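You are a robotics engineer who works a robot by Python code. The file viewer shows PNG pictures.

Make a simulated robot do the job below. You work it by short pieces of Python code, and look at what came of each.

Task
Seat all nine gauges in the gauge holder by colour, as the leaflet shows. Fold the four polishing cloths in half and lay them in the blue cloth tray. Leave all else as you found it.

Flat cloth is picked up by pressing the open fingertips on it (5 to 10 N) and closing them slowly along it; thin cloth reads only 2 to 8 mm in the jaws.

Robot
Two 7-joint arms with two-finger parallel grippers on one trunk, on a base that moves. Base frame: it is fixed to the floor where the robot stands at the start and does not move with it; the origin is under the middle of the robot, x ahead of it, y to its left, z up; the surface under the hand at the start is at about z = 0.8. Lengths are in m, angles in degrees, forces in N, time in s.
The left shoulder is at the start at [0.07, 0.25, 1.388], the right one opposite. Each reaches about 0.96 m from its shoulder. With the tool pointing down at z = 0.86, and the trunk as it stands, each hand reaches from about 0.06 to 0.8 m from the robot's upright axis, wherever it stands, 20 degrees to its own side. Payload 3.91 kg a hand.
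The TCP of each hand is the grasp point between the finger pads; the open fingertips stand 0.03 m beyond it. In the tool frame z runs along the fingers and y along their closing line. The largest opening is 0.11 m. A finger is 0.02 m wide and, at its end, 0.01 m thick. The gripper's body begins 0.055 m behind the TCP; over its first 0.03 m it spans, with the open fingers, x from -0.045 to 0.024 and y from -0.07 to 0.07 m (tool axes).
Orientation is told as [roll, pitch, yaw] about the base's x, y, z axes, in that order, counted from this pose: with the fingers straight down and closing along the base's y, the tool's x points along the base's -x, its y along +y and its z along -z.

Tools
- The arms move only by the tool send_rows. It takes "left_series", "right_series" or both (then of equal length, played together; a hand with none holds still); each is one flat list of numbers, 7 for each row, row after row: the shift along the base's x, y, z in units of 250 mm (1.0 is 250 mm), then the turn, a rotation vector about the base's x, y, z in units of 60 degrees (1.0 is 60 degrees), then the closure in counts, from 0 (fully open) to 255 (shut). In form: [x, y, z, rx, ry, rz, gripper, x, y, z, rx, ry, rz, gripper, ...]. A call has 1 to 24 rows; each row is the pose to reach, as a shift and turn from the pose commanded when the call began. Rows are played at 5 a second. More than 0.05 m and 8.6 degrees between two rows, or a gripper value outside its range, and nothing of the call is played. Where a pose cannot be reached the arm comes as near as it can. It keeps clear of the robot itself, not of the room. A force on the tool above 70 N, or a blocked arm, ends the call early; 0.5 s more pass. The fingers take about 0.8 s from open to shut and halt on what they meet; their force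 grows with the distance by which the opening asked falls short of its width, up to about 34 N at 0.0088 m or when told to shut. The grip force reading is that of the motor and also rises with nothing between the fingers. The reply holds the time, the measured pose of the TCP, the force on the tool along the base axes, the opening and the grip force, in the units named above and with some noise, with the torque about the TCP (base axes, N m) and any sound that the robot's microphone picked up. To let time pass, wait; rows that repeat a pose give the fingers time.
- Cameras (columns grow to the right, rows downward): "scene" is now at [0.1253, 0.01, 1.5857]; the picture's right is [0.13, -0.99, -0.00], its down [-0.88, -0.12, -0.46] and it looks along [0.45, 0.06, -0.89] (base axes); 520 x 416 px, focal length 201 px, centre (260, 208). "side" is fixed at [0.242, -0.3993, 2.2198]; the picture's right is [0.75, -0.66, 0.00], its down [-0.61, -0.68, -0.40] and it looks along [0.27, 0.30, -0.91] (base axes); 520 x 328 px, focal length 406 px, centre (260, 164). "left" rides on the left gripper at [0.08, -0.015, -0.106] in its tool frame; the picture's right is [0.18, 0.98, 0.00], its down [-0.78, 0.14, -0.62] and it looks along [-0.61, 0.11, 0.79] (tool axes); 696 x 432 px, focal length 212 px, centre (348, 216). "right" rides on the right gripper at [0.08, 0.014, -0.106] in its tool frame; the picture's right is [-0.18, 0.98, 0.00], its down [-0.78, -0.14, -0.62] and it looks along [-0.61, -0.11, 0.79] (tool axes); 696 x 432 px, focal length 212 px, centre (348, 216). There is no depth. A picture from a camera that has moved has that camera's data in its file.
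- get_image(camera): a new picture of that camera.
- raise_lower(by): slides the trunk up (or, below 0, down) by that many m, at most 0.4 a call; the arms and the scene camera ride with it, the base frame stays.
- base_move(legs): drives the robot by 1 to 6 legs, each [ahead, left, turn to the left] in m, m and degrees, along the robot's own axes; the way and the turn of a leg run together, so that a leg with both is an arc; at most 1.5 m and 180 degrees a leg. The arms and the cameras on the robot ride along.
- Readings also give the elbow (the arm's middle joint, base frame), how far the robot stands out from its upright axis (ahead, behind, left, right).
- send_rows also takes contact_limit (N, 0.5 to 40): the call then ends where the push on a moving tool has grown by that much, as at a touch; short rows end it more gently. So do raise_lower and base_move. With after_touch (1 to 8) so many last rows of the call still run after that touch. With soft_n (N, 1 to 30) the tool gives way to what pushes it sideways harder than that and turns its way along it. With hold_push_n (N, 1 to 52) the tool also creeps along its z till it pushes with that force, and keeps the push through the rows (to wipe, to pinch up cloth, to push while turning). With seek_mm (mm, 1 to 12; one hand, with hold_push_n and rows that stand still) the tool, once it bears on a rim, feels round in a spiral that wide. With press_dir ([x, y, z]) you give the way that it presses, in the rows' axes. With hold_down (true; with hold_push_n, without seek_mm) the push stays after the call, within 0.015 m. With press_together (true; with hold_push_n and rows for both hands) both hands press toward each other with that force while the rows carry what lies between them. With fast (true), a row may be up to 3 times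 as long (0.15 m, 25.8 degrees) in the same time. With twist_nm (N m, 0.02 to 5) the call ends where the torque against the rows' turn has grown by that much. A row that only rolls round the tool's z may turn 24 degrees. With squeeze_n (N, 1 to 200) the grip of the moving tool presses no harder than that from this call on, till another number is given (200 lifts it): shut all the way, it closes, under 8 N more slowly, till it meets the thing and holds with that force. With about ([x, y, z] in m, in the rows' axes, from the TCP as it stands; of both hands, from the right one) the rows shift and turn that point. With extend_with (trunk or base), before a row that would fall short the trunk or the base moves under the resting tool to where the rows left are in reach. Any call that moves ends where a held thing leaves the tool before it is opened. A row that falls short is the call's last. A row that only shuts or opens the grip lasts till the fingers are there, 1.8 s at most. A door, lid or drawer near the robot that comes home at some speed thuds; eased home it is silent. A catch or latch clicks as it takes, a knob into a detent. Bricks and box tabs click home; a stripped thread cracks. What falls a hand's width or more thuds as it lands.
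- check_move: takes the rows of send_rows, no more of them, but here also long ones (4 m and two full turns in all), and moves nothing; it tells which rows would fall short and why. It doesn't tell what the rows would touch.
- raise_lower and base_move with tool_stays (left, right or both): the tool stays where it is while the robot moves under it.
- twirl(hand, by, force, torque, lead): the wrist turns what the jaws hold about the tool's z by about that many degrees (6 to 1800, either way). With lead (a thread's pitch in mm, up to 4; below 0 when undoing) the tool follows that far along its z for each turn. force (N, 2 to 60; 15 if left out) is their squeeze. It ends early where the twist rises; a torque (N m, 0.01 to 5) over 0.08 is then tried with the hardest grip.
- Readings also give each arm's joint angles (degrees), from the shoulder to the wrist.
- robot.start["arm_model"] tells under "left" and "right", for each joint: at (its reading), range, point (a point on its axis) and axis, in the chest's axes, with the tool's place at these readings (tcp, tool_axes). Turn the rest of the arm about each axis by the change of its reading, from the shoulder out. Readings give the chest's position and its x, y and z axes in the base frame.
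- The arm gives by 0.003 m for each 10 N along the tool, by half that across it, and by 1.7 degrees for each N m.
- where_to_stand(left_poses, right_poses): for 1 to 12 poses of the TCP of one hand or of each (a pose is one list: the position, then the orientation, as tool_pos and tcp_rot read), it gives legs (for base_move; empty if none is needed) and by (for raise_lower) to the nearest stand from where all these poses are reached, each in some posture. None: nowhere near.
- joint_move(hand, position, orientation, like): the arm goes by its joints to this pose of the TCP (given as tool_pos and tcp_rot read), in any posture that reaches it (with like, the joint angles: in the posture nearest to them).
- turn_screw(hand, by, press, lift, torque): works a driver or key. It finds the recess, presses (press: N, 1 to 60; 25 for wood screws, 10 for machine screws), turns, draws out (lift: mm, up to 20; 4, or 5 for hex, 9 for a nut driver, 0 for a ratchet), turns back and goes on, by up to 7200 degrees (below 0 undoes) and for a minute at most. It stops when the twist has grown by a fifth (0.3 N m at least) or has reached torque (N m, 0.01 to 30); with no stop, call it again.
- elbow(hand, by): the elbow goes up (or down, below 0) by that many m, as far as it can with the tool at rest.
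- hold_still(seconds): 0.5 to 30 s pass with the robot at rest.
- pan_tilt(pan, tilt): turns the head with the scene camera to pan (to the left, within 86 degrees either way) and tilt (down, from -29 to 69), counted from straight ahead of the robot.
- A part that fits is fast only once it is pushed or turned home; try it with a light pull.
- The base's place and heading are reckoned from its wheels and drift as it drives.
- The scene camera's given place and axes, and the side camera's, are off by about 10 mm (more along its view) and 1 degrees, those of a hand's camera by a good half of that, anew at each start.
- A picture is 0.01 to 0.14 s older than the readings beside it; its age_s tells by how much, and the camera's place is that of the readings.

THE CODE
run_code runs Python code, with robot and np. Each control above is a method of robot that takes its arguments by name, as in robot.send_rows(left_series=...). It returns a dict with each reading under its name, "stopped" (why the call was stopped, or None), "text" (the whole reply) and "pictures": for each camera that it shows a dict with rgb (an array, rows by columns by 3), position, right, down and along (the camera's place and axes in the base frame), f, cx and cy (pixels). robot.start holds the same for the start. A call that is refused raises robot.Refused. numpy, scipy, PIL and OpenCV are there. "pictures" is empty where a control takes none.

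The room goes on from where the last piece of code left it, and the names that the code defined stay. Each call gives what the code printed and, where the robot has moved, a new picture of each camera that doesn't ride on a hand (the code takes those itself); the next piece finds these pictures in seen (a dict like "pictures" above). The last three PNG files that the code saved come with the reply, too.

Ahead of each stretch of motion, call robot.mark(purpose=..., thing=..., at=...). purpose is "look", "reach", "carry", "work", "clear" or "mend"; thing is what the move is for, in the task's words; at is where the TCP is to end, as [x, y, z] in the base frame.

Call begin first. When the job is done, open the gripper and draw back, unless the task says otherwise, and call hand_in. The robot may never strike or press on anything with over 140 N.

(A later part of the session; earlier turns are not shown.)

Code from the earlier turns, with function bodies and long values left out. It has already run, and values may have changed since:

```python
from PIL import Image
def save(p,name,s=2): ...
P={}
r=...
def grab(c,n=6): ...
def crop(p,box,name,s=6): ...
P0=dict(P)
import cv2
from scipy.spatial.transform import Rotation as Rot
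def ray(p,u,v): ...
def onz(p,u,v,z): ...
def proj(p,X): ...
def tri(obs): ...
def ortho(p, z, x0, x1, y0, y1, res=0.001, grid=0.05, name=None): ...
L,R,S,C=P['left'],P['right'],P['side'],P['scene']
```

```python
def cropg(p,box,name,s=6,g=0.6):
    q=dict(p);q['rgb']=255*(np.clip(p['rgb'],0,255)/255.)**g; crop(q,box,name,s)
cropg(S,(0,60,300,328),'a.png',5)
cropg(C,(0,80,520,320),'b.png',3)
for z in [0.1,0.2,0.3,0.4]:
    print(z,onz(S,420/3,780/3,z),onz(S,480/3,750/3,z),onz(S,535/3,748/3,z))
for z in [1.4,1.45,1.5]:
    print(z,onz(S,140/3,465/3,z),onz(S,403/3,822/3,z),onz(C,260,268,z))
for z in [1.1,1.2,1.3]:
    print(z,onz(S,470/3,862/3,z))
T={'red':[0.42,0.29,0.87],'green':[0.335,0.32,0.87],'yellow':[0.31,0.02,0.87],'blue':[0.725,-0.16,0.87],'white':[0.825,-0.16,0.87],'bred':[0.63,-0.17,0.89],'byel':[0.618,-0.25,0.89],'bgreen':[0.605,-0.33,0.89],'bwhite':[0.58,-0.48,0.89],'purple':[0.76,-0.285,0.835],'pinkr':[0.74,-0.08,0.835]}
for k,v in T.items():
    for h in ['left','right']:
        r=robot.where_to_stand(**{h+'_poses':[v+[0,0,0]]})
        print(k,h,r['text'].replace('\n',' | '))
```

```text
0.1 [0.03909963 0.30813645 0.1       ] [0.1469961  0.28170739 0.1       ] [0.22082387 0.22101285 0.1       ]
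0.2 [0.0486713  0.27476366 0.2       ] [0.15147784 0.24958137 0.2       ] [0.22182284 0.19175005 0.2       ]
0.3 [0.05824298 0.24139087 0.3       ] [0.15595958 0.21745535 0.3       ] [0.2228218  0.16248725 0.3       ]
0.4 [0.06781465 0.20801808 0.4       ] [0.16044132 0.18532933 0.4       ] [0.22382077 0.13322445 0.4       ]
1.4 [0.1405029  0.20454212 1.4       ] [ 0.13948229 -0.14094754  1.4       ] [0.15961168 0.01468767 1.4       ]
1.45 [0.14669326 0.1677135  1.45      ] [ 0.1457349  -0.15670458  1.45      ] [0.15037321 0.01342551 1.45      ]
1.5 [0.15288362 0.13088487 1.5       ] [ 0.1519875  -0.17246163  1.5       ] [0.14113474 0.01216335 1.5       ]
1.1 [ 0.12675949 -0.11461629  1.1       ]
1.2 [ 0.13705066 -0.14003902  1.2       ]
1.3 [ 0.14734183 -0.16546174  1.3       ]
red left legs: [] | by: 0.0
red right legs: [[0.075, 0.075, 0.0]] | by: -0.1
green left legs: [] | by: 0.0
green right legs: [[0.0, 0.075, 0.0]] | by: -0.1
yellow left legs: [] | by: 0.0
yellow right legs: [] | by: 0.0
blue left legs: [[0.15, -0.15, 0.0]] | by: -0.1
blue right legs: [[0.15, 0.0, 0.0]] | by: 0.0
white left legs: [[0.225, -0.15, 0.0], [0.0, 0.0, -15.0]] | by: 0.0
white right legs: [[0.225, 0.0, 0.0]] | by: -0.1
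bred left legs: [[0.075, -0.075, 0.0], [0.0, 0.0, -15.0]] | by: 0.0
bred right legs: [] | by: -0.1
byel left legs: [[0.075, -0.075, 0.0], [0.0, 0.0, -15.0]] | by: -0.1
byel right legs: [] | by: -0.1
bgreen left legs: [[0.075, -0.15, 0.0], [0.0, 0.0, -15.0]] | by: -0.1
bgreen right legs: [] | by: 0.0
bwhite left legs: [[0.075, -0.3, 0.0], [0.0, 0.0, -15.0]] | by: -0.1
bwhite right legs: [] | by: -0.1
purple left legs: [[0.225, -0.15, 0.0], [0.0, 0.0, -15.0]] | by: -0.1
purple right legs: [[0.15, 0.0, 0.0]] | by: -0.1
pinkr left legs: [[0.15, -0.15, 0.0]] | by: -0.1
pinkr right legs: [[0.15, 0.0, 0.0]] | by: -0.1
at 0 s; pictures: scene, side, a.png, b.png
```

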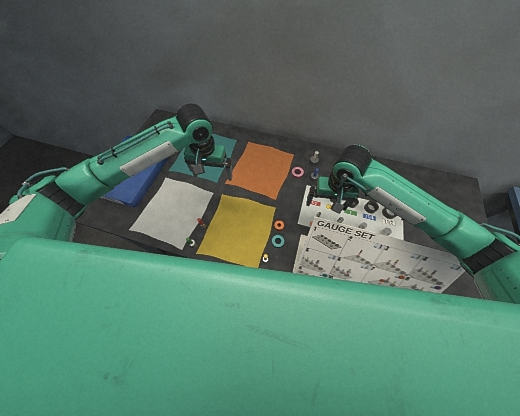

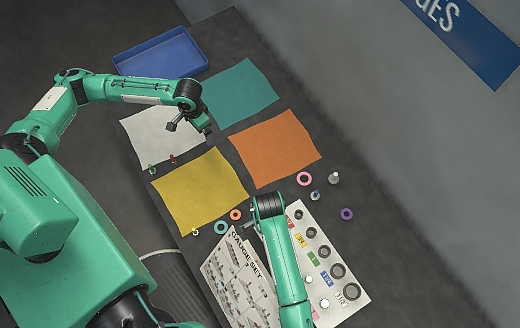

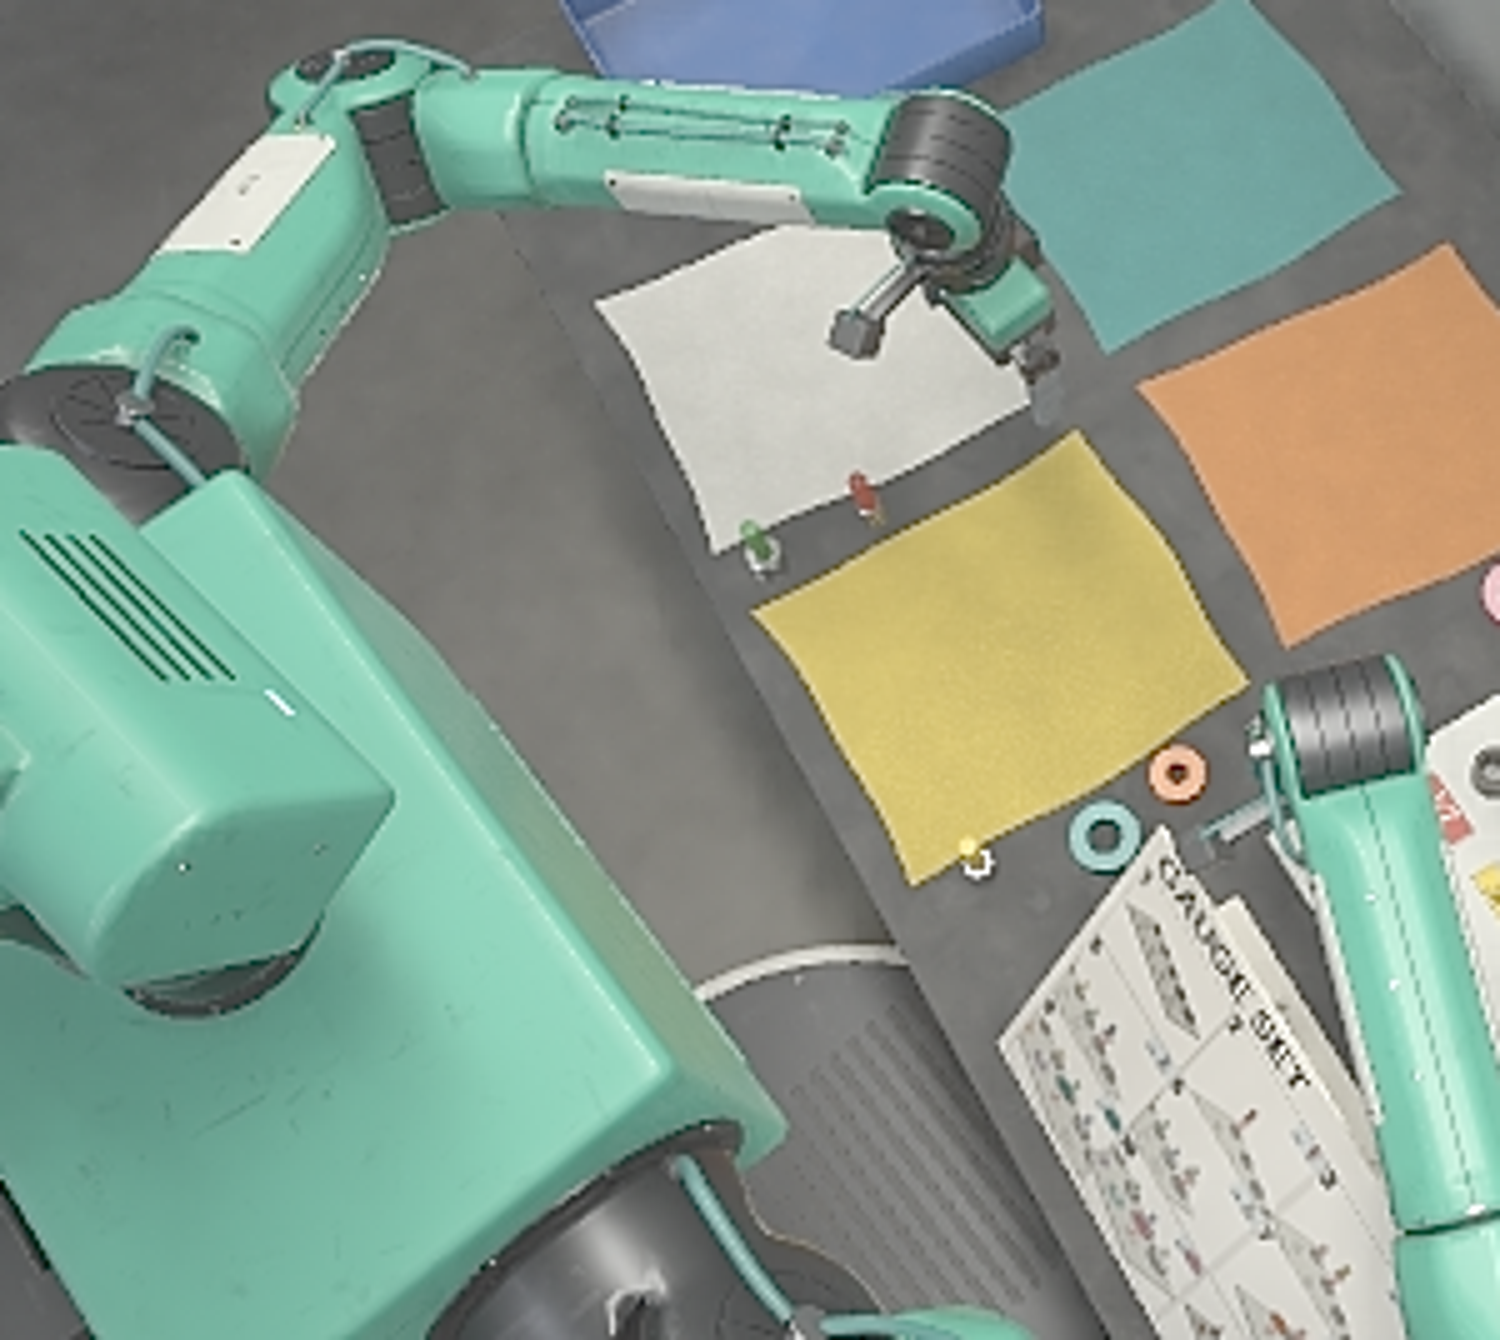

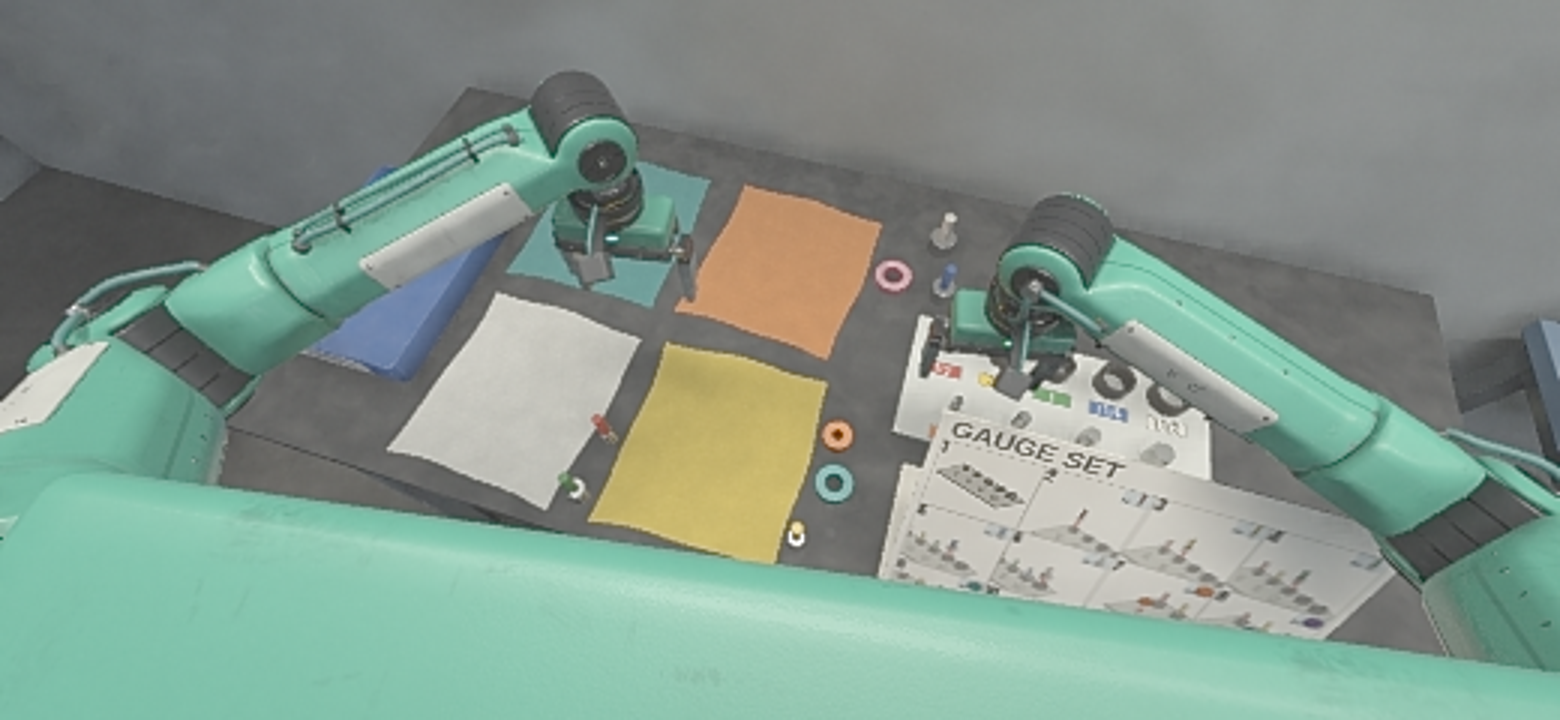

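```python
from scipy.optimize import least_squares
AM=robot.start['arm_model']
R0=np.diag([-1.,1.,-1.])
def rpy2R(rpy): return Rot.from_euler('xyz',rpy,degrees=True).as_matrix()@R0
def R2rpy(Rm): return Rot.from_matrix(Rm@R0.T).as_euler('xyz',degrees=True)
def fk(h,q):
    m=AM[h];Rm=np.eye(3);t=np.zeros(3);pts=[]
    for i in range(7):
        p=np.array(m['point'][i]);a=np.array(m['axis'][i]);a=a/np.linalg.norm(a)
        pts.append(Rm@p+t)
        Ri=Rot.from_rotvec(a*np.radians(q[i]-m['at'][i])).as_matrix()
        t=t+Rm@(p-Ri@p);Rm=Rm@Ri
    return Rm@np.array(m['tcp'])+t,Rm@np.array(m['tool_axes']).T,np.array(pts)
def chestT(bx,by,hd,dz):
    Rc=Rot.from_euler('z',hd,degrees=True).as_matrix();return Rc,np.array([bx,by,1.388+dz])+Rc@np.array([0.005,0,0])
def ik(h,pos,Rm,stand,q0=None,w=0.002,elbow_z=None):
    Rc,tc=chestT(*stand);p=Rc.T@(np.array(pos)-tc);Rt=Rc.T@Rm
    m=AM[h];lo,hi=np.array(m['range']).T
    q0=np.array(m['at'] if q0 is None else q0,float)
    def f(q):
        a,b,pts=fk(h,q)
        e=[(a-p)*10,Rot.from_matrix(b@Rt.T).as_rotvec()*2,w*np.radians(q-q0)]
        if elbow_z is not None: e.append([0.1*(pts[3][2]+tc[2]-elbow_z)])
        return np.concatenate(e)
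    s=least_squares(f,np.clip(q0,lo+3.1,hi-3.1),bounds=(lo+3,hi-3))
    a,b,pts=fk(h,s.x)
    return s.x,np.linalg.norm(a-p),np.degrees(np.linalg.norm(Rot.from_matrix(b@Rt.T).as_rotvec())),pts@Rc.T+tc
TY=np.radians(-9.3);ex=np.array([np.cos(TY),np.sin(TY),0]);ey=np.array([-np.sin(TY),np.cos(TY),0])
LT=np.array([0.389,-0.108,1.062]);LB=np.array([0.242,-0.086,0.805])
LEAF=np.array([LB+(LT-LB)*a-ey*b for a in np.linspace(0,1,16) for b in np.linspace(0,0.48,49)])
def segd(a,b,Q):
    t=np.clip((Q-a)@(b-a)/((b-a)@(b-a)),0,1);return np.min(np.linalg.norm(Q-(a+t[:,None]*(b-a)),axis=1))
def clear(pts,pos,Rm):
    cam=np.array(pos)+Rm@np.array([0.08,0,-0.106])
    return round(min(segd(pts[1],pts[3],LEAF)-0.06,segd(pts[3],pts[5],LEAF)-0.055,segd(pts[5],np.array(pos),LEAF)-0.05),3),round(np.min(np.linalg.norm(LEAF-cam,axis=1))-0.03,3)
print('leaflet right edge',onz(C,280+1480/8,200+570/8,1.04),onz(C,280+1290/8,200+745/8,0.95))
TT={'red':[0.418,0.29,0.875],'green':[0.333,0.318,0.875],'yellow':[0.31,0.022,0.875],'blue':[0.725,-0.155,0.875],'white':[0.825,-0.155,0.875],
'b_red':[0.63,-0.168,0.91],'b_yel':[0.618,-0.245,0.91],'b_green':[0.605,-0.323,0.91],'b_blue':[0.592,-0.40,0.91],'b_white':[0.58,-0.478,0.91],
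'orange':[0.456,-0.015,0.835],'purple':[0.76,-0.28,0.835],'teal':[0.387,-0.018,0.835],'pink':[0.738,-0.078,0.835],
'p_or':[0.53,-0.175,0.86],'p_pu':[0.515,-0.265,0.86],'p_te':[0.50,-0.355,0.86],'p_pi':[0.485,-0.445,0.86]}
def survey(stand,keys=None):
    print('stand',stand)
    for k,v in TT.items():
        if keys and k not in keys: continue
        s=k.ljust(8)
        for h in ['left','right']:
            Rm=rpy2R([0,0,-9]);q,e,er,pts=ik(h,v,Rm,stand)
            s+=' | '+(('%s el %s cl %s'%(np.round(q).astype(int),np.round(pts[3],2),clear(pts,v,Rm))) if e<0.002 and er<1 else 'NO %.3f'%e).ljust(80)
        print(s.replace('np.float64',''))
survey((0.12,0,-9,0))
cropg(C,(60,200,220,280),'a.png',8,0.45)
```

```text
leaflet right edge [ 0.29029021 -0.51094083  1.04      ] [ 0.24305898 -0.50794733  0.95      ]
stand (0.12, 0, -9, 0)
red      | [ 11  71 -70 127  34 -63  66] el [0.32 0.6  1.25] cl ((0.344), (0.372)) | NO 0.030                                                                        
green    | [  4  78 -78 132  20 -57  76] el [0.3  0.62 1.28] cl ((0.363), (0.404)) | NO 0.039                                                                        
yellow   | [ 12  28 -83 124  16 -98  85] el [0.33 0.39 1.03] cl ((0.067), (0.133)) | [  18   12  -89  113 -161  101  -87] el [ 0.26 -0.34  1.01] cl ((-0.01), (0.133))
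blue     | [ 50  -3 -69  52  45 -81  51] el [0.53 0.15 1.14] cl ((0.206), (0.242)) | [  47   12  -66   66 -133   83 -132] el [ 0.43 -0.37  1.13] cl ((0.042), (0.242))
white    | NO 0.007                                                                         | [  57   -3  -64   29 -129   74 -149] el [ 0.49 -0.27  1.18] cl ((0.108), (0.338))
b_red    | [ 45   2 -71  74  42 -91  64] el [0.51 0.18 1.11] cl ((0.158), (0.144)) | [  41   23  -66   91 -134   90 -122] el [ 0.38 -0.44  1.11] cl ((0.005), (0.144))
b_yel    | [ 47 -10 -72  61  42 -88  65] el [0.5  0.11 1.13] cl ((0.127), (0.144)) | [  39   33  -64   95 -131   88 -127] el [ 0.34 -0.49  1.13] cl ((0.006), (0.144))
b_green  | NO 0.005                                                                         | [  37   41  -61   97 -128   85 -133] el [ 0.31 -0.54  1.15] cl ((0.025), (0.144))
b_blue   | NO 0.044                                                                         | [  35   49  -58   96 -124   81 -140] el [ 0.27 -0.57  1.17] cl ((0.041), (0.144))
b_white  | NO 0.090                                                                         | [  34   55  -56   92 -120   77 -149] el [ 0.24 -0.6   1.2 ] cl ((0.053), (0.145))
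orange   | [ 23  23 -75 106  28 -89  74] el [0.4  0.35 1.05] cl ((0.065), (0.079)) | [  26   13  -79   98 -151   91 -102] el [ 0.32 -0.36  1.04] cl ((-0.047), (0.079))
purple   | NO 0.037                                                                         | [  48   16  -64   52 -129   75 -149] el [ 0.43 -0.4   1.14] cl ((0.051), (0.306))
teal     | [ 18  23 -79 111  22 -92  80] el [0.37 0.35 1.03] cl ((0.034), (0.062)) | [  21   16  -82  106 -157   93  -97] el [ 0.28 -0.37  1.03] cl ((-0.046), (0.062))
pink     | [ 46   5 -68  56  46 -78  46] el [0.52 0.21 1.12] cl ((0.242), (0.269)) | [  47    0  -69   50 -135   77 -133] el [ 0.45 -0.29  1.12] cl ((0.045), (0.269))
p_or     | [ 36   1 -76  81  35 -90  72] el [0.46 0.19 1.07] cl ((0.072), (0.079)) | [  31   30  -70  102 -140   86 -116] el [ 0.31 -0.47  1.09] cl ((-0.034), (0.079))
p_pu     | [ 38 -12 -78  66  35 -87  73] el [0.45 0.1  1.09] cl ((0.043), (0.079)) | [  29   41  -66  106 -137   81 -122] el [ 0.27 -0.53  1.12] cl ((-0.018), (0.079))
p_te     | NO 0.019                                                                         | [  27   52  -64  106 -132   75 -129] el [ 0.23 -0.58  1.16] cl ((-0.002), (0.079))
p_pi     | NO 0.070                                                                         | [  25   61  -62  103 -126   67 -139] el [ 0.19 -0.61  1.2 ] cl ((0.01), (0.078))
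at 0 s; pictures: a.png
```

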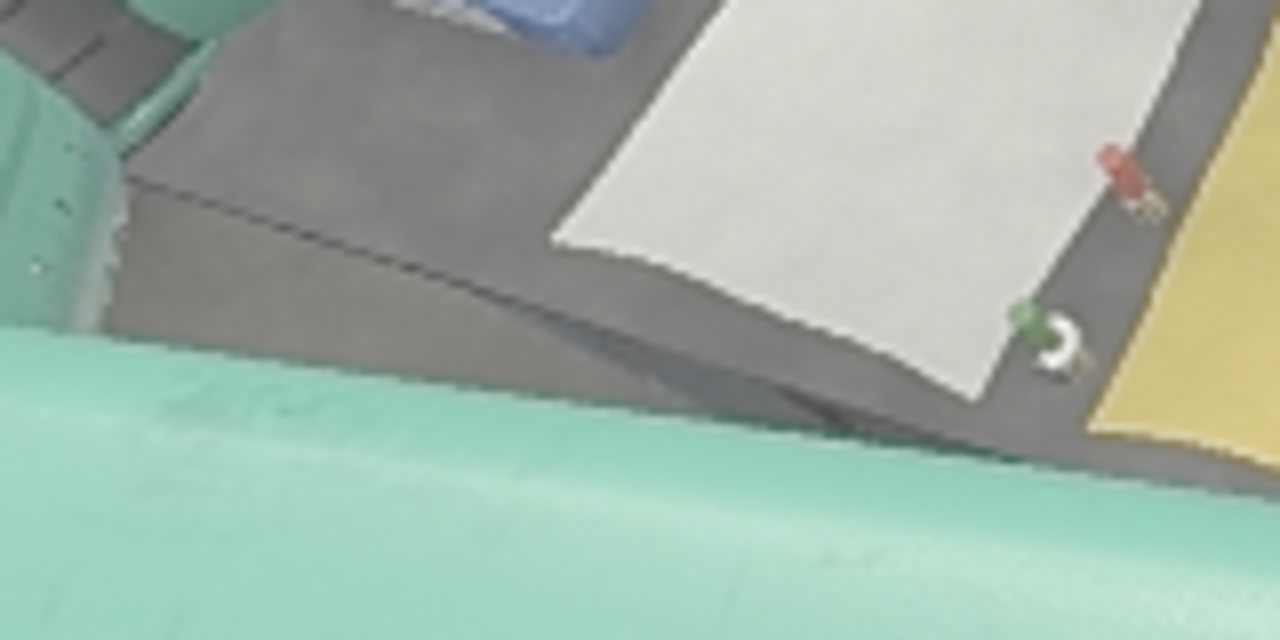

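```python
def survey1(stand,h='left',ez=None,yaw=-9):
    print('stand',stand,'ez',ez)
    for k,v in TT.items():
        Rm=rpy2R([0,0,yaw]);q,e,er,pts=ik(h,v,Rm,stand,elbow_z=ez)
        print(k.ljust(8),(('%s el %s cl %s'%(np.round(q).astype(int),np.round(pts[3],2),clear(pts,v,Rm))) if e<0.002 and er<1 else 'NO %.3f'%e).replace('np.float64',''))
survey1((0.085,-0.2,-9,0))
survey1((0.085,-0.2,-9,0),ez=1.25)
survey1((0.075,-0.27,-9,0),ez=1.22)
survey1((0.085,-0.2,-15,0.0),ez=1.22)
```

```text
stand (0.085, -0.2, -9, 0) ez None
red      [ 19  90 -80 111  58 -35  38] el [0.27 0.43 1.37] cl ((0.344), (0.372))
green    [ 17  96 -91 114  42 -25  50] el [0.25 0.43 1.41] cl ((0.347), (0.404))
yellow   [  5  62 -73 133  21 -74  76] el [0.27 0.37 1.18] cl ((0.067), (0.133))
blue     [ 45  22 -64  71  49 -82  42] el [0.49 0.12 1.13] cl ((0.173), (0.242))
white    [ 54  11 -63  41  53 -76  27] el [0.53 0.04 1.17] cl ((0.16), (0.338))
b_red    [ 40  27 -65  93  47 -90  56] el [0.46 0.16 1.12] cl ((0.136), (0.144))
b_yel    [ 42  17 -67  87  45 -91  60] el [0.47 0.1  1.11] cl ((0.107), (0.144))
b_green  [ 44   8 -70  80  43 -91  63] el [0.48 0.02 1.11] cl ((0.08), (0.144))
b_blue   [ 46  -3 -71  69  42 -90  65] el [ 0.47 -0.05  1.12] cl ((0.056), (0.144))
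b_white  [ 48 -15 -73  54  42 -86  64] el [ 0.46 -0.13  1.14] cl ((0.047), (0.145))
orange   [ 17  50 -67 114  36 -75  62] el [0.33 0.31 1.13] cl ((0.065), (0.079))
purple   [ 52  -1 -66  37  49 -73  36] el [ 0.5  -0.04  1.15] cl ((0.097), (0.306))
teal     [ 12  52 -70 121  28 -76  68] el [0.3  0.33 1.13] cl ((0.034), (0.062))
pink     [ 42  27 -63  67  51 -76  35] el [0.47 0.16 1.13] cl ((0.2), (0.269))
p_or     [ 31  28 -69 101  39 -88  64] el [0.41 0.17 1.08] cl ((0.056), (0.079))
p_pu     [ 33  16 -72  94  36 -90  69] el [0.42 0.09 1.07] cl ((0.028), (0.079))
p_te     [ 35   4 -75  84  35 -90  72] el [0.43 0.01 1.07] cl ((0.006), (0.079))
p_pi     [ 38  -9 -77  69  35 -88  73] el [ 0.42 -0.08  1.08] cl ((-0.015), (0.078))
stand (0.085, -0.2, -9, 0) ez 1.25
red      [ 24  90 -85 111  58 -35  38] el [0.27 0.43 1.37] cl ((0.344), (0.372))
green    [  77  101 -144  114   50  -32   36] el [0.19 0.44 1.39] cl ((0.347), (0.404))
yellow   [  52   57 -128  133   20  -65  102] el [0.42 0.33 1.24] cl ((0.067), (0.133))
blue     [  68   24 -105   71   77  -61   53] el [0.56 0.12 1.25] cl ((0.229), (0.242))
white    [  69   12 -106   41   91  -61   32] el [0.57 0.04 1.24] cl ((0.216), (0.338))
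b_red    [  67   29 -103   93   68  -68   70] el [0.55 0.16 1.25] cl ((0.178), (0.144))
b_yel    [  69   19 -106   87   70  -68   75] el [0.56 0.09 1.25] cl ((0.174), (0.144))
b_green  [  70    8 -107   80   73  -68   78] el [0.57 0.02 1.25] cl ((0.175), (0.144))
b_blue   [  70   -3 -108   69   76  -67   78] el [ 0.55 -0.06  1.25] cl ((0.175), (0.144))
b_white  [  69  -15 -110   54   81  -67   75] el [ 0.52 -0.14  1.25] cl ((0.161), (0.145))
orange   [  60   49 -121  114   43  -56   87] el [0.47 0.28 1.24] cl ((0.065), (0.079))
purple   [  69   -3 -124   37  104  -54   41] el [ 0.55 -0.06  1.24] cl ((0.175), (0.306))
teal     [  62   45 -131  121   32  -57  102] el [0.49 0.27 1.24] cl ((0.034), (0.062))
pink     [  67   28 -111   67   82  -54   45] el [0.55 0.15 1.24] cl ((0.247), (0.269))
p_or     [  68   26 -118  101   60  -60   88] el [0.55 0.14 1.25] cl ((0.092), (0.079))
p_pu     [  70   12 -120   94   65  -59   94] el [0.57 0.05 1.25] cl ((0.095), (0.079))
p_te     [  70   -1 -121   84   71  -59   95] el [ 0.56 -0.05  1.25] cl ((0.095), (0.079))
p_pi     [  69  -14 -122   69   79  -59   92] el [ 0.53 -0.13  1.25] cl ((0.093), (0.078))
stand (0.075, -0.27, -9, 0) ez 1.22
red      [  86   94 -144  102   72  -34   17] el [0.23 0.36 1.37] cl ((0.333), (0.372))
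green    [  83  105 -144  105   68  -31   11] el [0.15 0.36 1.38] cl ((0.333), (0.404))
yellow   [-25  66 -39 132  25 -67  60] el [0.18 0.33 1.22] cl ((0.067), (0.133))
blue     [ 61  32 -92  73  70 -67  46] el [0.52 0.11 1.22] cl ((0.201), (0.242))
white    [ 63  20 -89  44  77 -67  27] el [0.54 0.03 1.22] cl ((0.178), (0.338))
b_red    [ 58  39 -90  95  63 -73  61] el [0.49 0.16 1.22] cl ((0.16), (0.144))
b_yel    [ 62  29 -95  92  64 -73  68] el [0.52 0.09 1.22] cl ((0.152), (0.144))
b_green  [ 64  19 -98  87  65 -73  73] el [0.54 0.02 1.22] cl ((0.153), (0.144))
b_blue   [  65    8 -100   79   67  -73   76] el [ 0.54 -0.05  1.22] cl ((0.155), (0.144))
b_white  [  65   -3 -101   68   69  -73   76] el [ 0.53 -0.13  1.22] cl ((0.142), (0.145))
orange   [ 34  62 -88 114  43 -61  65] el [0.35 0.28 1.22] cl ((0.065), (0.079))
purple   [  65    9 -105   46   84  -60   42] el [ 0.54 -0.05  1.21] cl ((0.154), (0.306))
teal     [ 29  63 -91 121  33 -62  73] el [0.33 0.29 1.22] cl ((0.034), (0.062))
pink     [ 59  36 -95  67  74 -60  37] el [0.5  0.13 1.22] cl ((0.217), (0.269))
p_or     [  59   39 -105  104   55  -65   77] el [0.49 0.15 1.22] cl ((0.08), (0.079))
p_pu     [  63   25 -111  100   58  -65   87] el [0.53 0.07 1.22] cl ((0.088), (0.079))
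p_te     [  65   12 -114   92   62  -65   92] el [ 0.54 -0.03  1.22] cl ((0.094), (0.079))
p_pi     [  65   -1 -115   81   67  -65   93] el [ 0.54 -0.12  1.22] cl ((0.094), (0.078))
stand (0.085, -0.2, -15, 0.0) ez 1.22
red      [  81   98 -144  112   56  -33   38] el [0.27 0.42 1.38] cl ((0.331), (0.372))
green    [  71  106 -144  114   45  -26   41] el [0.23 0.42 1.4 ] cl ((0.331), (0.404))
yellow   [ 13  66 -88 134  17 -69  89] el [0.35 0.36 1.22] cl ((0.067), (0.133))
blue     [ 60  33 -93  77  69 -67  55] el [0.56 0.14 1.22] cl ((0.229), (0.242))
white    [ 62  24 -89  52  76 -67  37] el [0.58 0.07 1.22] cl ((0.216), (0.338))
b_red    [ 58  38 -92  97  62 -73  70] el [0.55 0.17 1.22] cl ((0.177), (0.144))
b_yel    [ 62  28 -96  93  64 -73  76] el [0.57 0.1  1.22] cl ((0.171), (0.144))
b_green  [ 64  17 -99  85  66 -73  80] el [0.58 0.03 1.22] cl ((0.172), (0.144))
b_blue   [  65    6 -100   75   68  -73   81] el [ 0.57 -0.05  1.22] cl ((0.172), (0.144))
b_white  [  65   -6 -100   61   70  -73   79] el [ 0.55 -0.13  1.22] cl ((0.15), (0.145))
orange   [ 41  58 -99 117  38 -62  81] el [0.45 0.3  1.22] cl ((0.065), (0.079))
purple   [  64   10 -105   48   83  -60   49] el [ 0.58 -0.02  1.21] cl ((0.179), (0.306))
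teal     [  43   57 -111  123   28  -62   95] el [0.45 0.29 1.21] cl ((0.034), (0.062))
pink     [ 58  38 -95  73  71 -60  47] el [0.55 0.17 1.22] cl ((0.248), (0.269))
p_or     [  60   35 -108  105   54  -65   88] el [0.55 0.16 1.22] cl ((0.091), (0.079))
p_pu     [  64   21 -112   98   59  -65   95] el [0.58 0.06 1.22] cl ((0.095), (0.079))
p_te     [  65    8 -113   88   64  -65   97] el [ 0.57 -0.03  1.22] cl ((0.095), (0.079))
p_pi     [  65   -5 -114   75   70  -64   95] el [ 0.55 -0.12  1.22] cl ((0.095), (0.078))
at 0 s; pictures: none, as the robot has not moved
```

```python
ST=dict(robot.start)
def toolpose(h,st=None):
    st=st or ST; return np.array(st[h+'_tool_pos']),rpy2R(st[h+'_tcp_rot'])
def overlay(p,box,s,pts=(),lines=(),name='a.png',g=1.0):
    im=Image.fromarray((255*(np.clip(p['rgb'],0,255)/255.)**g).astype(np.uint8)).crop(box); im=np.array(im.resize((im.width*s,im.height*s),Image.BICUBIC))
    f=lambda X:((proj(p,X)-np.array(box[:2]))*s)
    for X in pts:
        u=f(X);cv2.circle(im,(int(u[0]),int(u[1])),2,(255,0,255),-1)
    for l in lines:
        cv2.polylines(im,[np.round(f(np.array(l))*16).astype(np.int32)],False,(0,255,0),1,cv2.LINE_AA,4)
    if name: Image.fromarray(im).save(name)
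    return im
t,Rm=toolpose('left')
lines=[]
for sg in (1,-1):
    lines.append([t+Rm@np.array(v) for v in [(0.01,sg*0.055,-0.03),(0.01,sg*0.055,0.03),(-0.01,sg*0.055,0.03),(-0.01,sg*0.055,-0.03)]])
    lines.append([t+Rm@np.array(v) for v in [(0.01,sg*0.055,0.03),(0.01,sg*0.065,0.03),(0.01,sg*0.065,0.0)]])
overlay(L,(190,140,510,290),5,lines=lines,name='a.png',g=0.6)
cropg(S,(135,140,215,250),'b.png',12,0.7)
cropg(C,(175,205,290,270),'c.png',12,0.7)
print('blue top',tri([(L,466/5,1031/5),(S,949/3,575/3),(C,80+947/4,100+277/4)]))
print('white top',tri([(L,613/5,1238/5),(S,1007/3,522/3),(C,80+947/4,100+211/4)]))
print('red top',tri([(L,380+511/10,301/10),(S,514/3,468/3),(C,80+478/4,100+479/4)]))
print('blue shoulder',tri([(L,583/5,958/5),(R,70+1203/4,100+619/4)]))
print('red bush top',tri([(L,376/5,704/5),(R,70+1151/4,100+488/4)]))
print('or post top',tri([(L,52/5,275/5),(R,70+1081/4,100+280/4)]))
print('purple top',tri([(L,305/5,982/5),(R,70+989/4,100+685/4)]))
print('holder corner',tri([(L,667/5,843/5),(R,70+1256/4,100+523/4)]),tri([(L,459/5,117/5),(R,70+1299/4,100+70/4)]))
```

```text
blue top (array([ 0.72153929, -0.16337208,  0.86125433]), [array([-1.8, -1. ]), array([ 0.7, -0.2]), array([-0.7,  0.1])])
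white top (array([ 0.82236938, -0.1616576 ,  0.86039269]), [array([-1.9, -1.6]), array([ 0.7, -0.1]), array([-0.9, -0.3])])
red top (array([0.41244505, 0.29915744, 0.85653751]), [array([-13.1,   5. ]), array([-1.8, -0. ]), array([-2. , -0.3])])
blue shoulder (array([ 0.71649141, -0.14892823,  0.83120341]), [array([-1.8,  3. ]), array([ 0.1, -3.1])])
red bush top (array([ 0.6243035 , -0.16088427,  0.83640711]), [array([-1.6,  3.5]), array([ 0.2, -3.4])])
or post top (array([ 0.52179624, -0.16998351,  0.84087688]), [array([-0.4,  5.5]), array([ 0. , -4.6])])
purple top (array([ 0.75614844, -0.26978232,  0.82246431]), [array([-2.8,  3.4]), array([ 0.4, -3.4])])
holder corner (array([ 0.67384764, -0.1169865 ,  0.81334207]), [array([-1.5,  3.2]), array([ 0.1, -3.2])]) (array([ 0.47569574, -0.08636065,  0.80859212]), [array([0.6, 5.9]), array([ 0.4, -5. ])])
at 0 s; pictures: a.png, b.png, c.png
```

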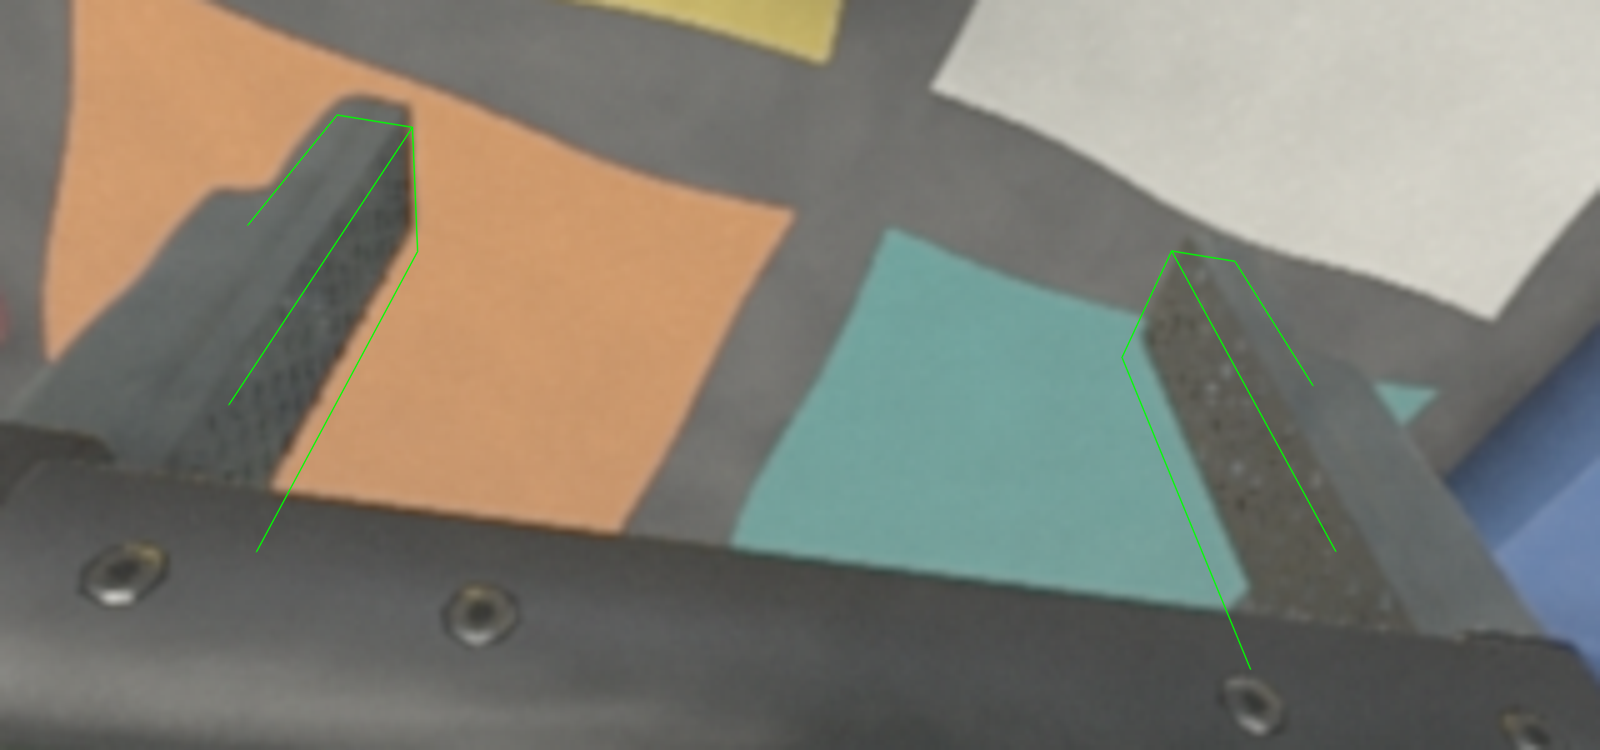

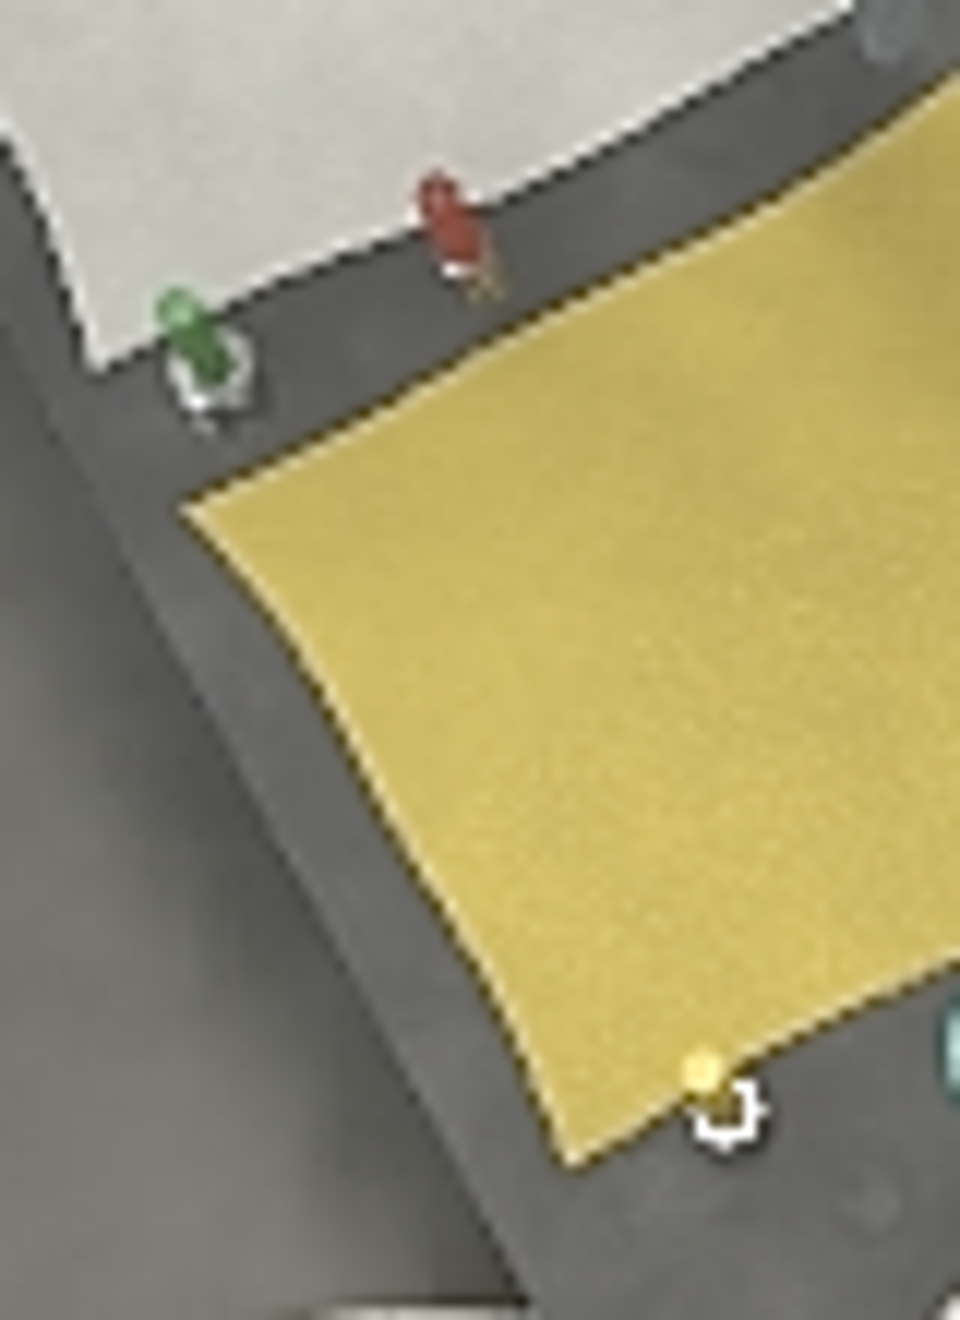

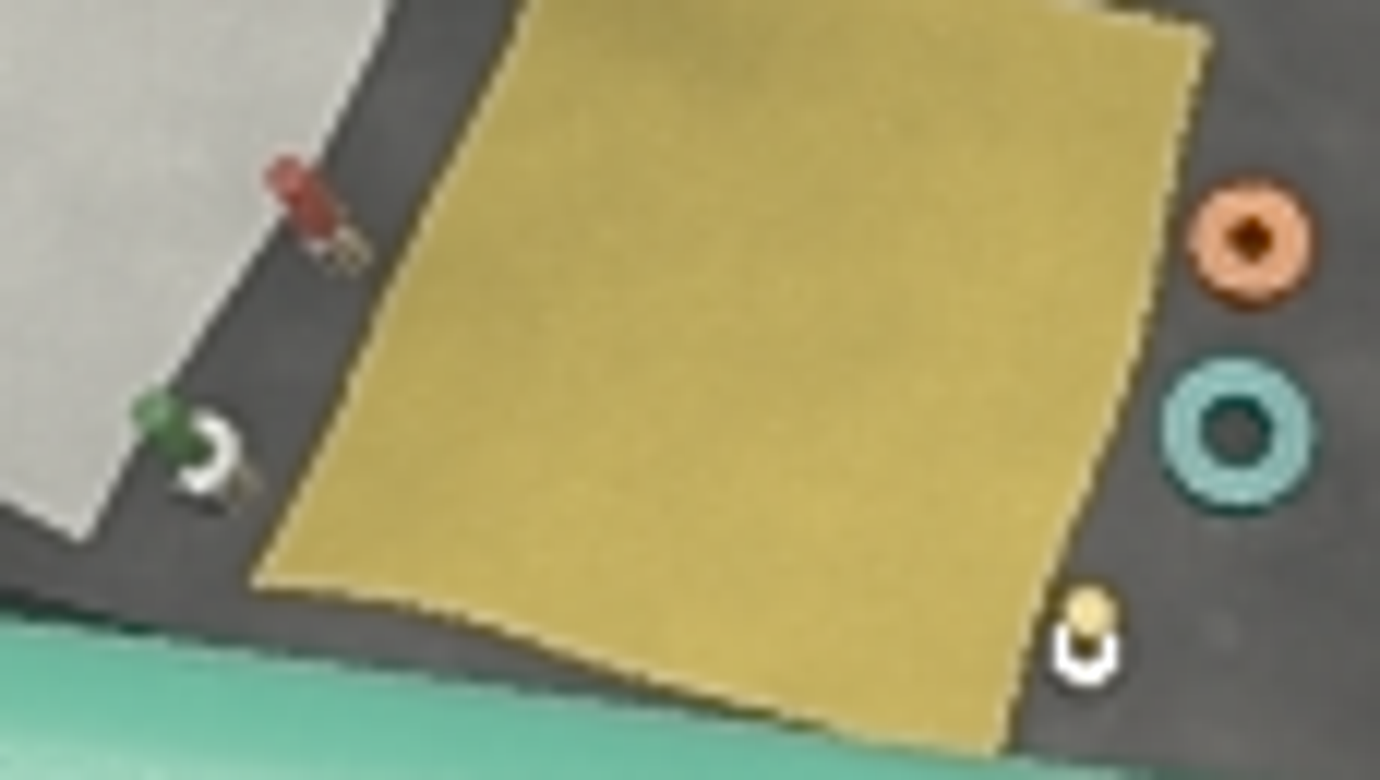

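```python
from scipy.spatial.transform import Slerp
from scipy.ndimage import gaussian_filter1d
CMD={h:[np.array(ST[h+'_tool_pos']),rpy2R(ST[h+'_tcp_rot']),0.0] for h in ['left','right']}
def cnt(gap): return float(np.clip(255*(1-gap/0.11),0,255))
def show(r,hs=('left',)):
    s='t=%.1f stopped=%s'%(r['time'],r['stopped'])
    for h in hs:
        s+='\n %s pos %s rot %s F %s T %s gap %s grip %s elbow %s q %s'%(h,r[h+'_tool_pos'],r[h+'_tcp_rot'],r[h+'_wrist_force'],r[h+'_torque'],r[h+'_finger_gap'],r[h+'_grip_force'],r[h+'_elbow'],r[h+'_joint angles'])
    known=('time','left_','right_','trunk','robot x','stands','chest','head')
    ex_=[l for l in r['text'].split('\n') if l and not l.startswith(known)]
    print(s.replace('np.float64',''),'\n chest',r['chest position'],r['robot x, y, heading'],ex_)
def upd(r,resync=()):
    global ST
    ST=r
    for h in resync: CMD[h][0]=np.array(r[h+'_tool_pos']);CMD[h][1]=rpy2R(r[h+'_tcp_rot'])
    return r
def dense(h,wps,rnd=0.02):
    # wps: list of (pos, rpy or None, gap or None); returns dense path
    p,Rm,g=CMD[h];Ps=[p];Rs=[Rm];Gs=[g]
    for w in wps:
        w=list(w)+[None]*(3-len(w))
        Ps.append(Ps[-1] if w[0] is None else np.array(w[0],float));Rs.append(Rs[-1] if w[1] is None else rpy2R(w[1]));Gs.append(Gs[-1] if w[2] is None else cnt(w[2]))
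    Rs=Rot.from_matrix(np.array(Rs));Ps=np.array(Ps)
    seg=[max(np.linalg.norm(Ps[i+1]-Ps[i]),np.degrees((Rs[i+1]*Rs[i].inv()).magnitude())*0.05/8.0,1e-4) for i in range(len(Ps)-1)]
    s=np.r_[0,np.cumsum(seg)];n=max(int(s[-1]/0.0005),8);ss=np.linspace(0,s[-1],n)
    Q=np.stack([np.interp(ss,s,Ps[:,k]) for k in range(3)],1)
    if rnd and len(Ps)>2:
        pad=n-1;E=np.r_[2*Q[0]-Q[pad:0:-1],Q,2*Q[-1]-Q[-2:-pad-2:-1]]
        Q=gaussian_filter1d(E,rnd/2/(s[-1]/n),axis=0,mode='nearest')[pad:pad+n];Q[0]=Ps[0];Q[-1]=Ps[-1]
    return ss,Q,Slerp(s,Rs),s,np.array(Gs)
def ease(n):
    if n<=2: return np.arange(1,n+1)/n
    v=np.ones(n);k=min(3,n//2)
    for i in range(k): v[i]=min(v[i],(i+1)/(k+0.5));v[-1-i]=min(v[-1-i],(i+0.7)/(k+0.5))
    return np.cumsum(v)/v.sum()
def nrows(Ls,step):
    n=1
    while np.max(np.diff(np.r_[0,ease(n)]))*Ls>step: n+=1
    return n
def torows(h,poses):
    p,Rm,g=CMD[h];o=[]
    for q,Rq,gq in poses: o+=list((q-p)/0.25)+list(Rot.from_matrix(Rq@Rm.T).as_rotvec(degrees=True)/60)+[float(gq)]
    return [float(x) for x in o]
def play(poses,hold=0,**kw):
    n=len(next(iter(poses.values())));r=None
    for h in poses: poses[h]=poses[h]+[poses[h][-1]]*hold
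    n+=hold
    for a in range(0,n,24):
        r=robot.send_rows(**{h+'_series':torows(h,poses[h][a:a+24]) for h in poses},**kw)
        for h in poses: CMD[h]=list(poses[h][a:a+24][-1])
        off=[h for h in poses if np.linalg.norm(np.array(r[h+'_tool_pos'])-CMD[h][0])>0.006]
        upd(r,list(poses) if (r['stopped'] or any(k in kw for k in ('hold_push_n','soft_n'))) else off)
        if r['stopped'] or (off and a+24<n): print('!! stop/off',r['stopped'],off);break
        if off: print('!! off',off)
    return r
def plan(left=None,right=None,step=0.042,rnd=0.03,n=None):
    D={h:dense(h,w,rnd) for h,w in (('left',left),('right',right)) if w}
    n=n or max(nrows(d[0][-1],step) for d in D.values());e=ease(n);poses={}
    for h,(ss,Q,sl,s,G) in D.items():
        u=np.clip(e*ss[-1],0,ss[-1])
        poses[h]=[(np.array([np.interp(x,ss,Q[:,k]) for k in range(3)]),sl(x).as_matrix(),np.interp(x,s,G)) for x in u]
    return poses
def go(left=None,right=None,step=0.042,rnd=0.03,n=None,hold=0,**kw):
    return play(plan(left,right,step,rnd,n),hold,**kw)
def chk(left=None,right=None,**k):
    po=plan(left,right,**k)
    for h in po:
        if len(po[h])>24: po[h]=[po[h][i] for i in np.round(np.linspace(0,len(po[h])-1,24)).astype(int)]
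    print(robot.check_move(**{h+'_series':torows(h,po[h]) for h in po})['text'])
V={}
def snap(name,h='left',n=6):
    p=grab(h,n);p['tp'],p['tR']=toolpose(h);p['gap']=ST[h+'_finger_gap'];p['h']=h;V[name]=p;return p
for k,h in (('l0','left'),('r0','right')):
    V[k]=dict(P0[h]);V[k]['tp'],V[k]['tR']=toolpose(h);V[k]['gap']=0.11;V[k]['h']=h
lw=[([0.415,0.297,0.975],[0,0,-9],0.05)]
rw=[([0.485,-0.17,1.10],None,None),([0.46,-0.44,1.125],[0,0,0],None)]
chk(lw,rw)
robot.mark(purpose='reach',thing='red plug gauge',at=[0.415,0.297,0.975])
r=go(lw,rw);show(r,('left','right'))
p=snap('red1');save(p,'a.png')
```

```text
every row is in reach
t=3.5 stopped=None
 left pos [0.4138, 0.2962, 0.9755] rot [0.2, -0.1, -8.9] F [-0.1, 0.1, 0.0] T [-0.01, -0.01, 0.0] gap 0.051 grip 0.2 elbow [0.185, 0.5882, 1.2061] q [29.3, 59.9, -56.8, 122.0, 55.3, -85.6, 45.9]
 right pos [0.4584, -0.4397, 1.1252] rot [-0.1, 0.0, -0.2] F [-0.1, -0.1, -0.1] T [0.02, -0.01, 0.0] gap 0.11 grip 0.0 elbow [0.145, -0.64, 1.338] q [49.4, 79.5, -56.6, 117.4, -99.4, 87.2, -143.7] 
 chest [0.0036, -0.0006, 1.388] [0.0002, -0.0004, -0.3] ["left joints allow a turn about the tool's z of: [220.0, -160.0]", "right joints allow a turn about the tool's z of: [310.0, -20.0]"]
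at 4 s; pictures: scene, side, a.png
```

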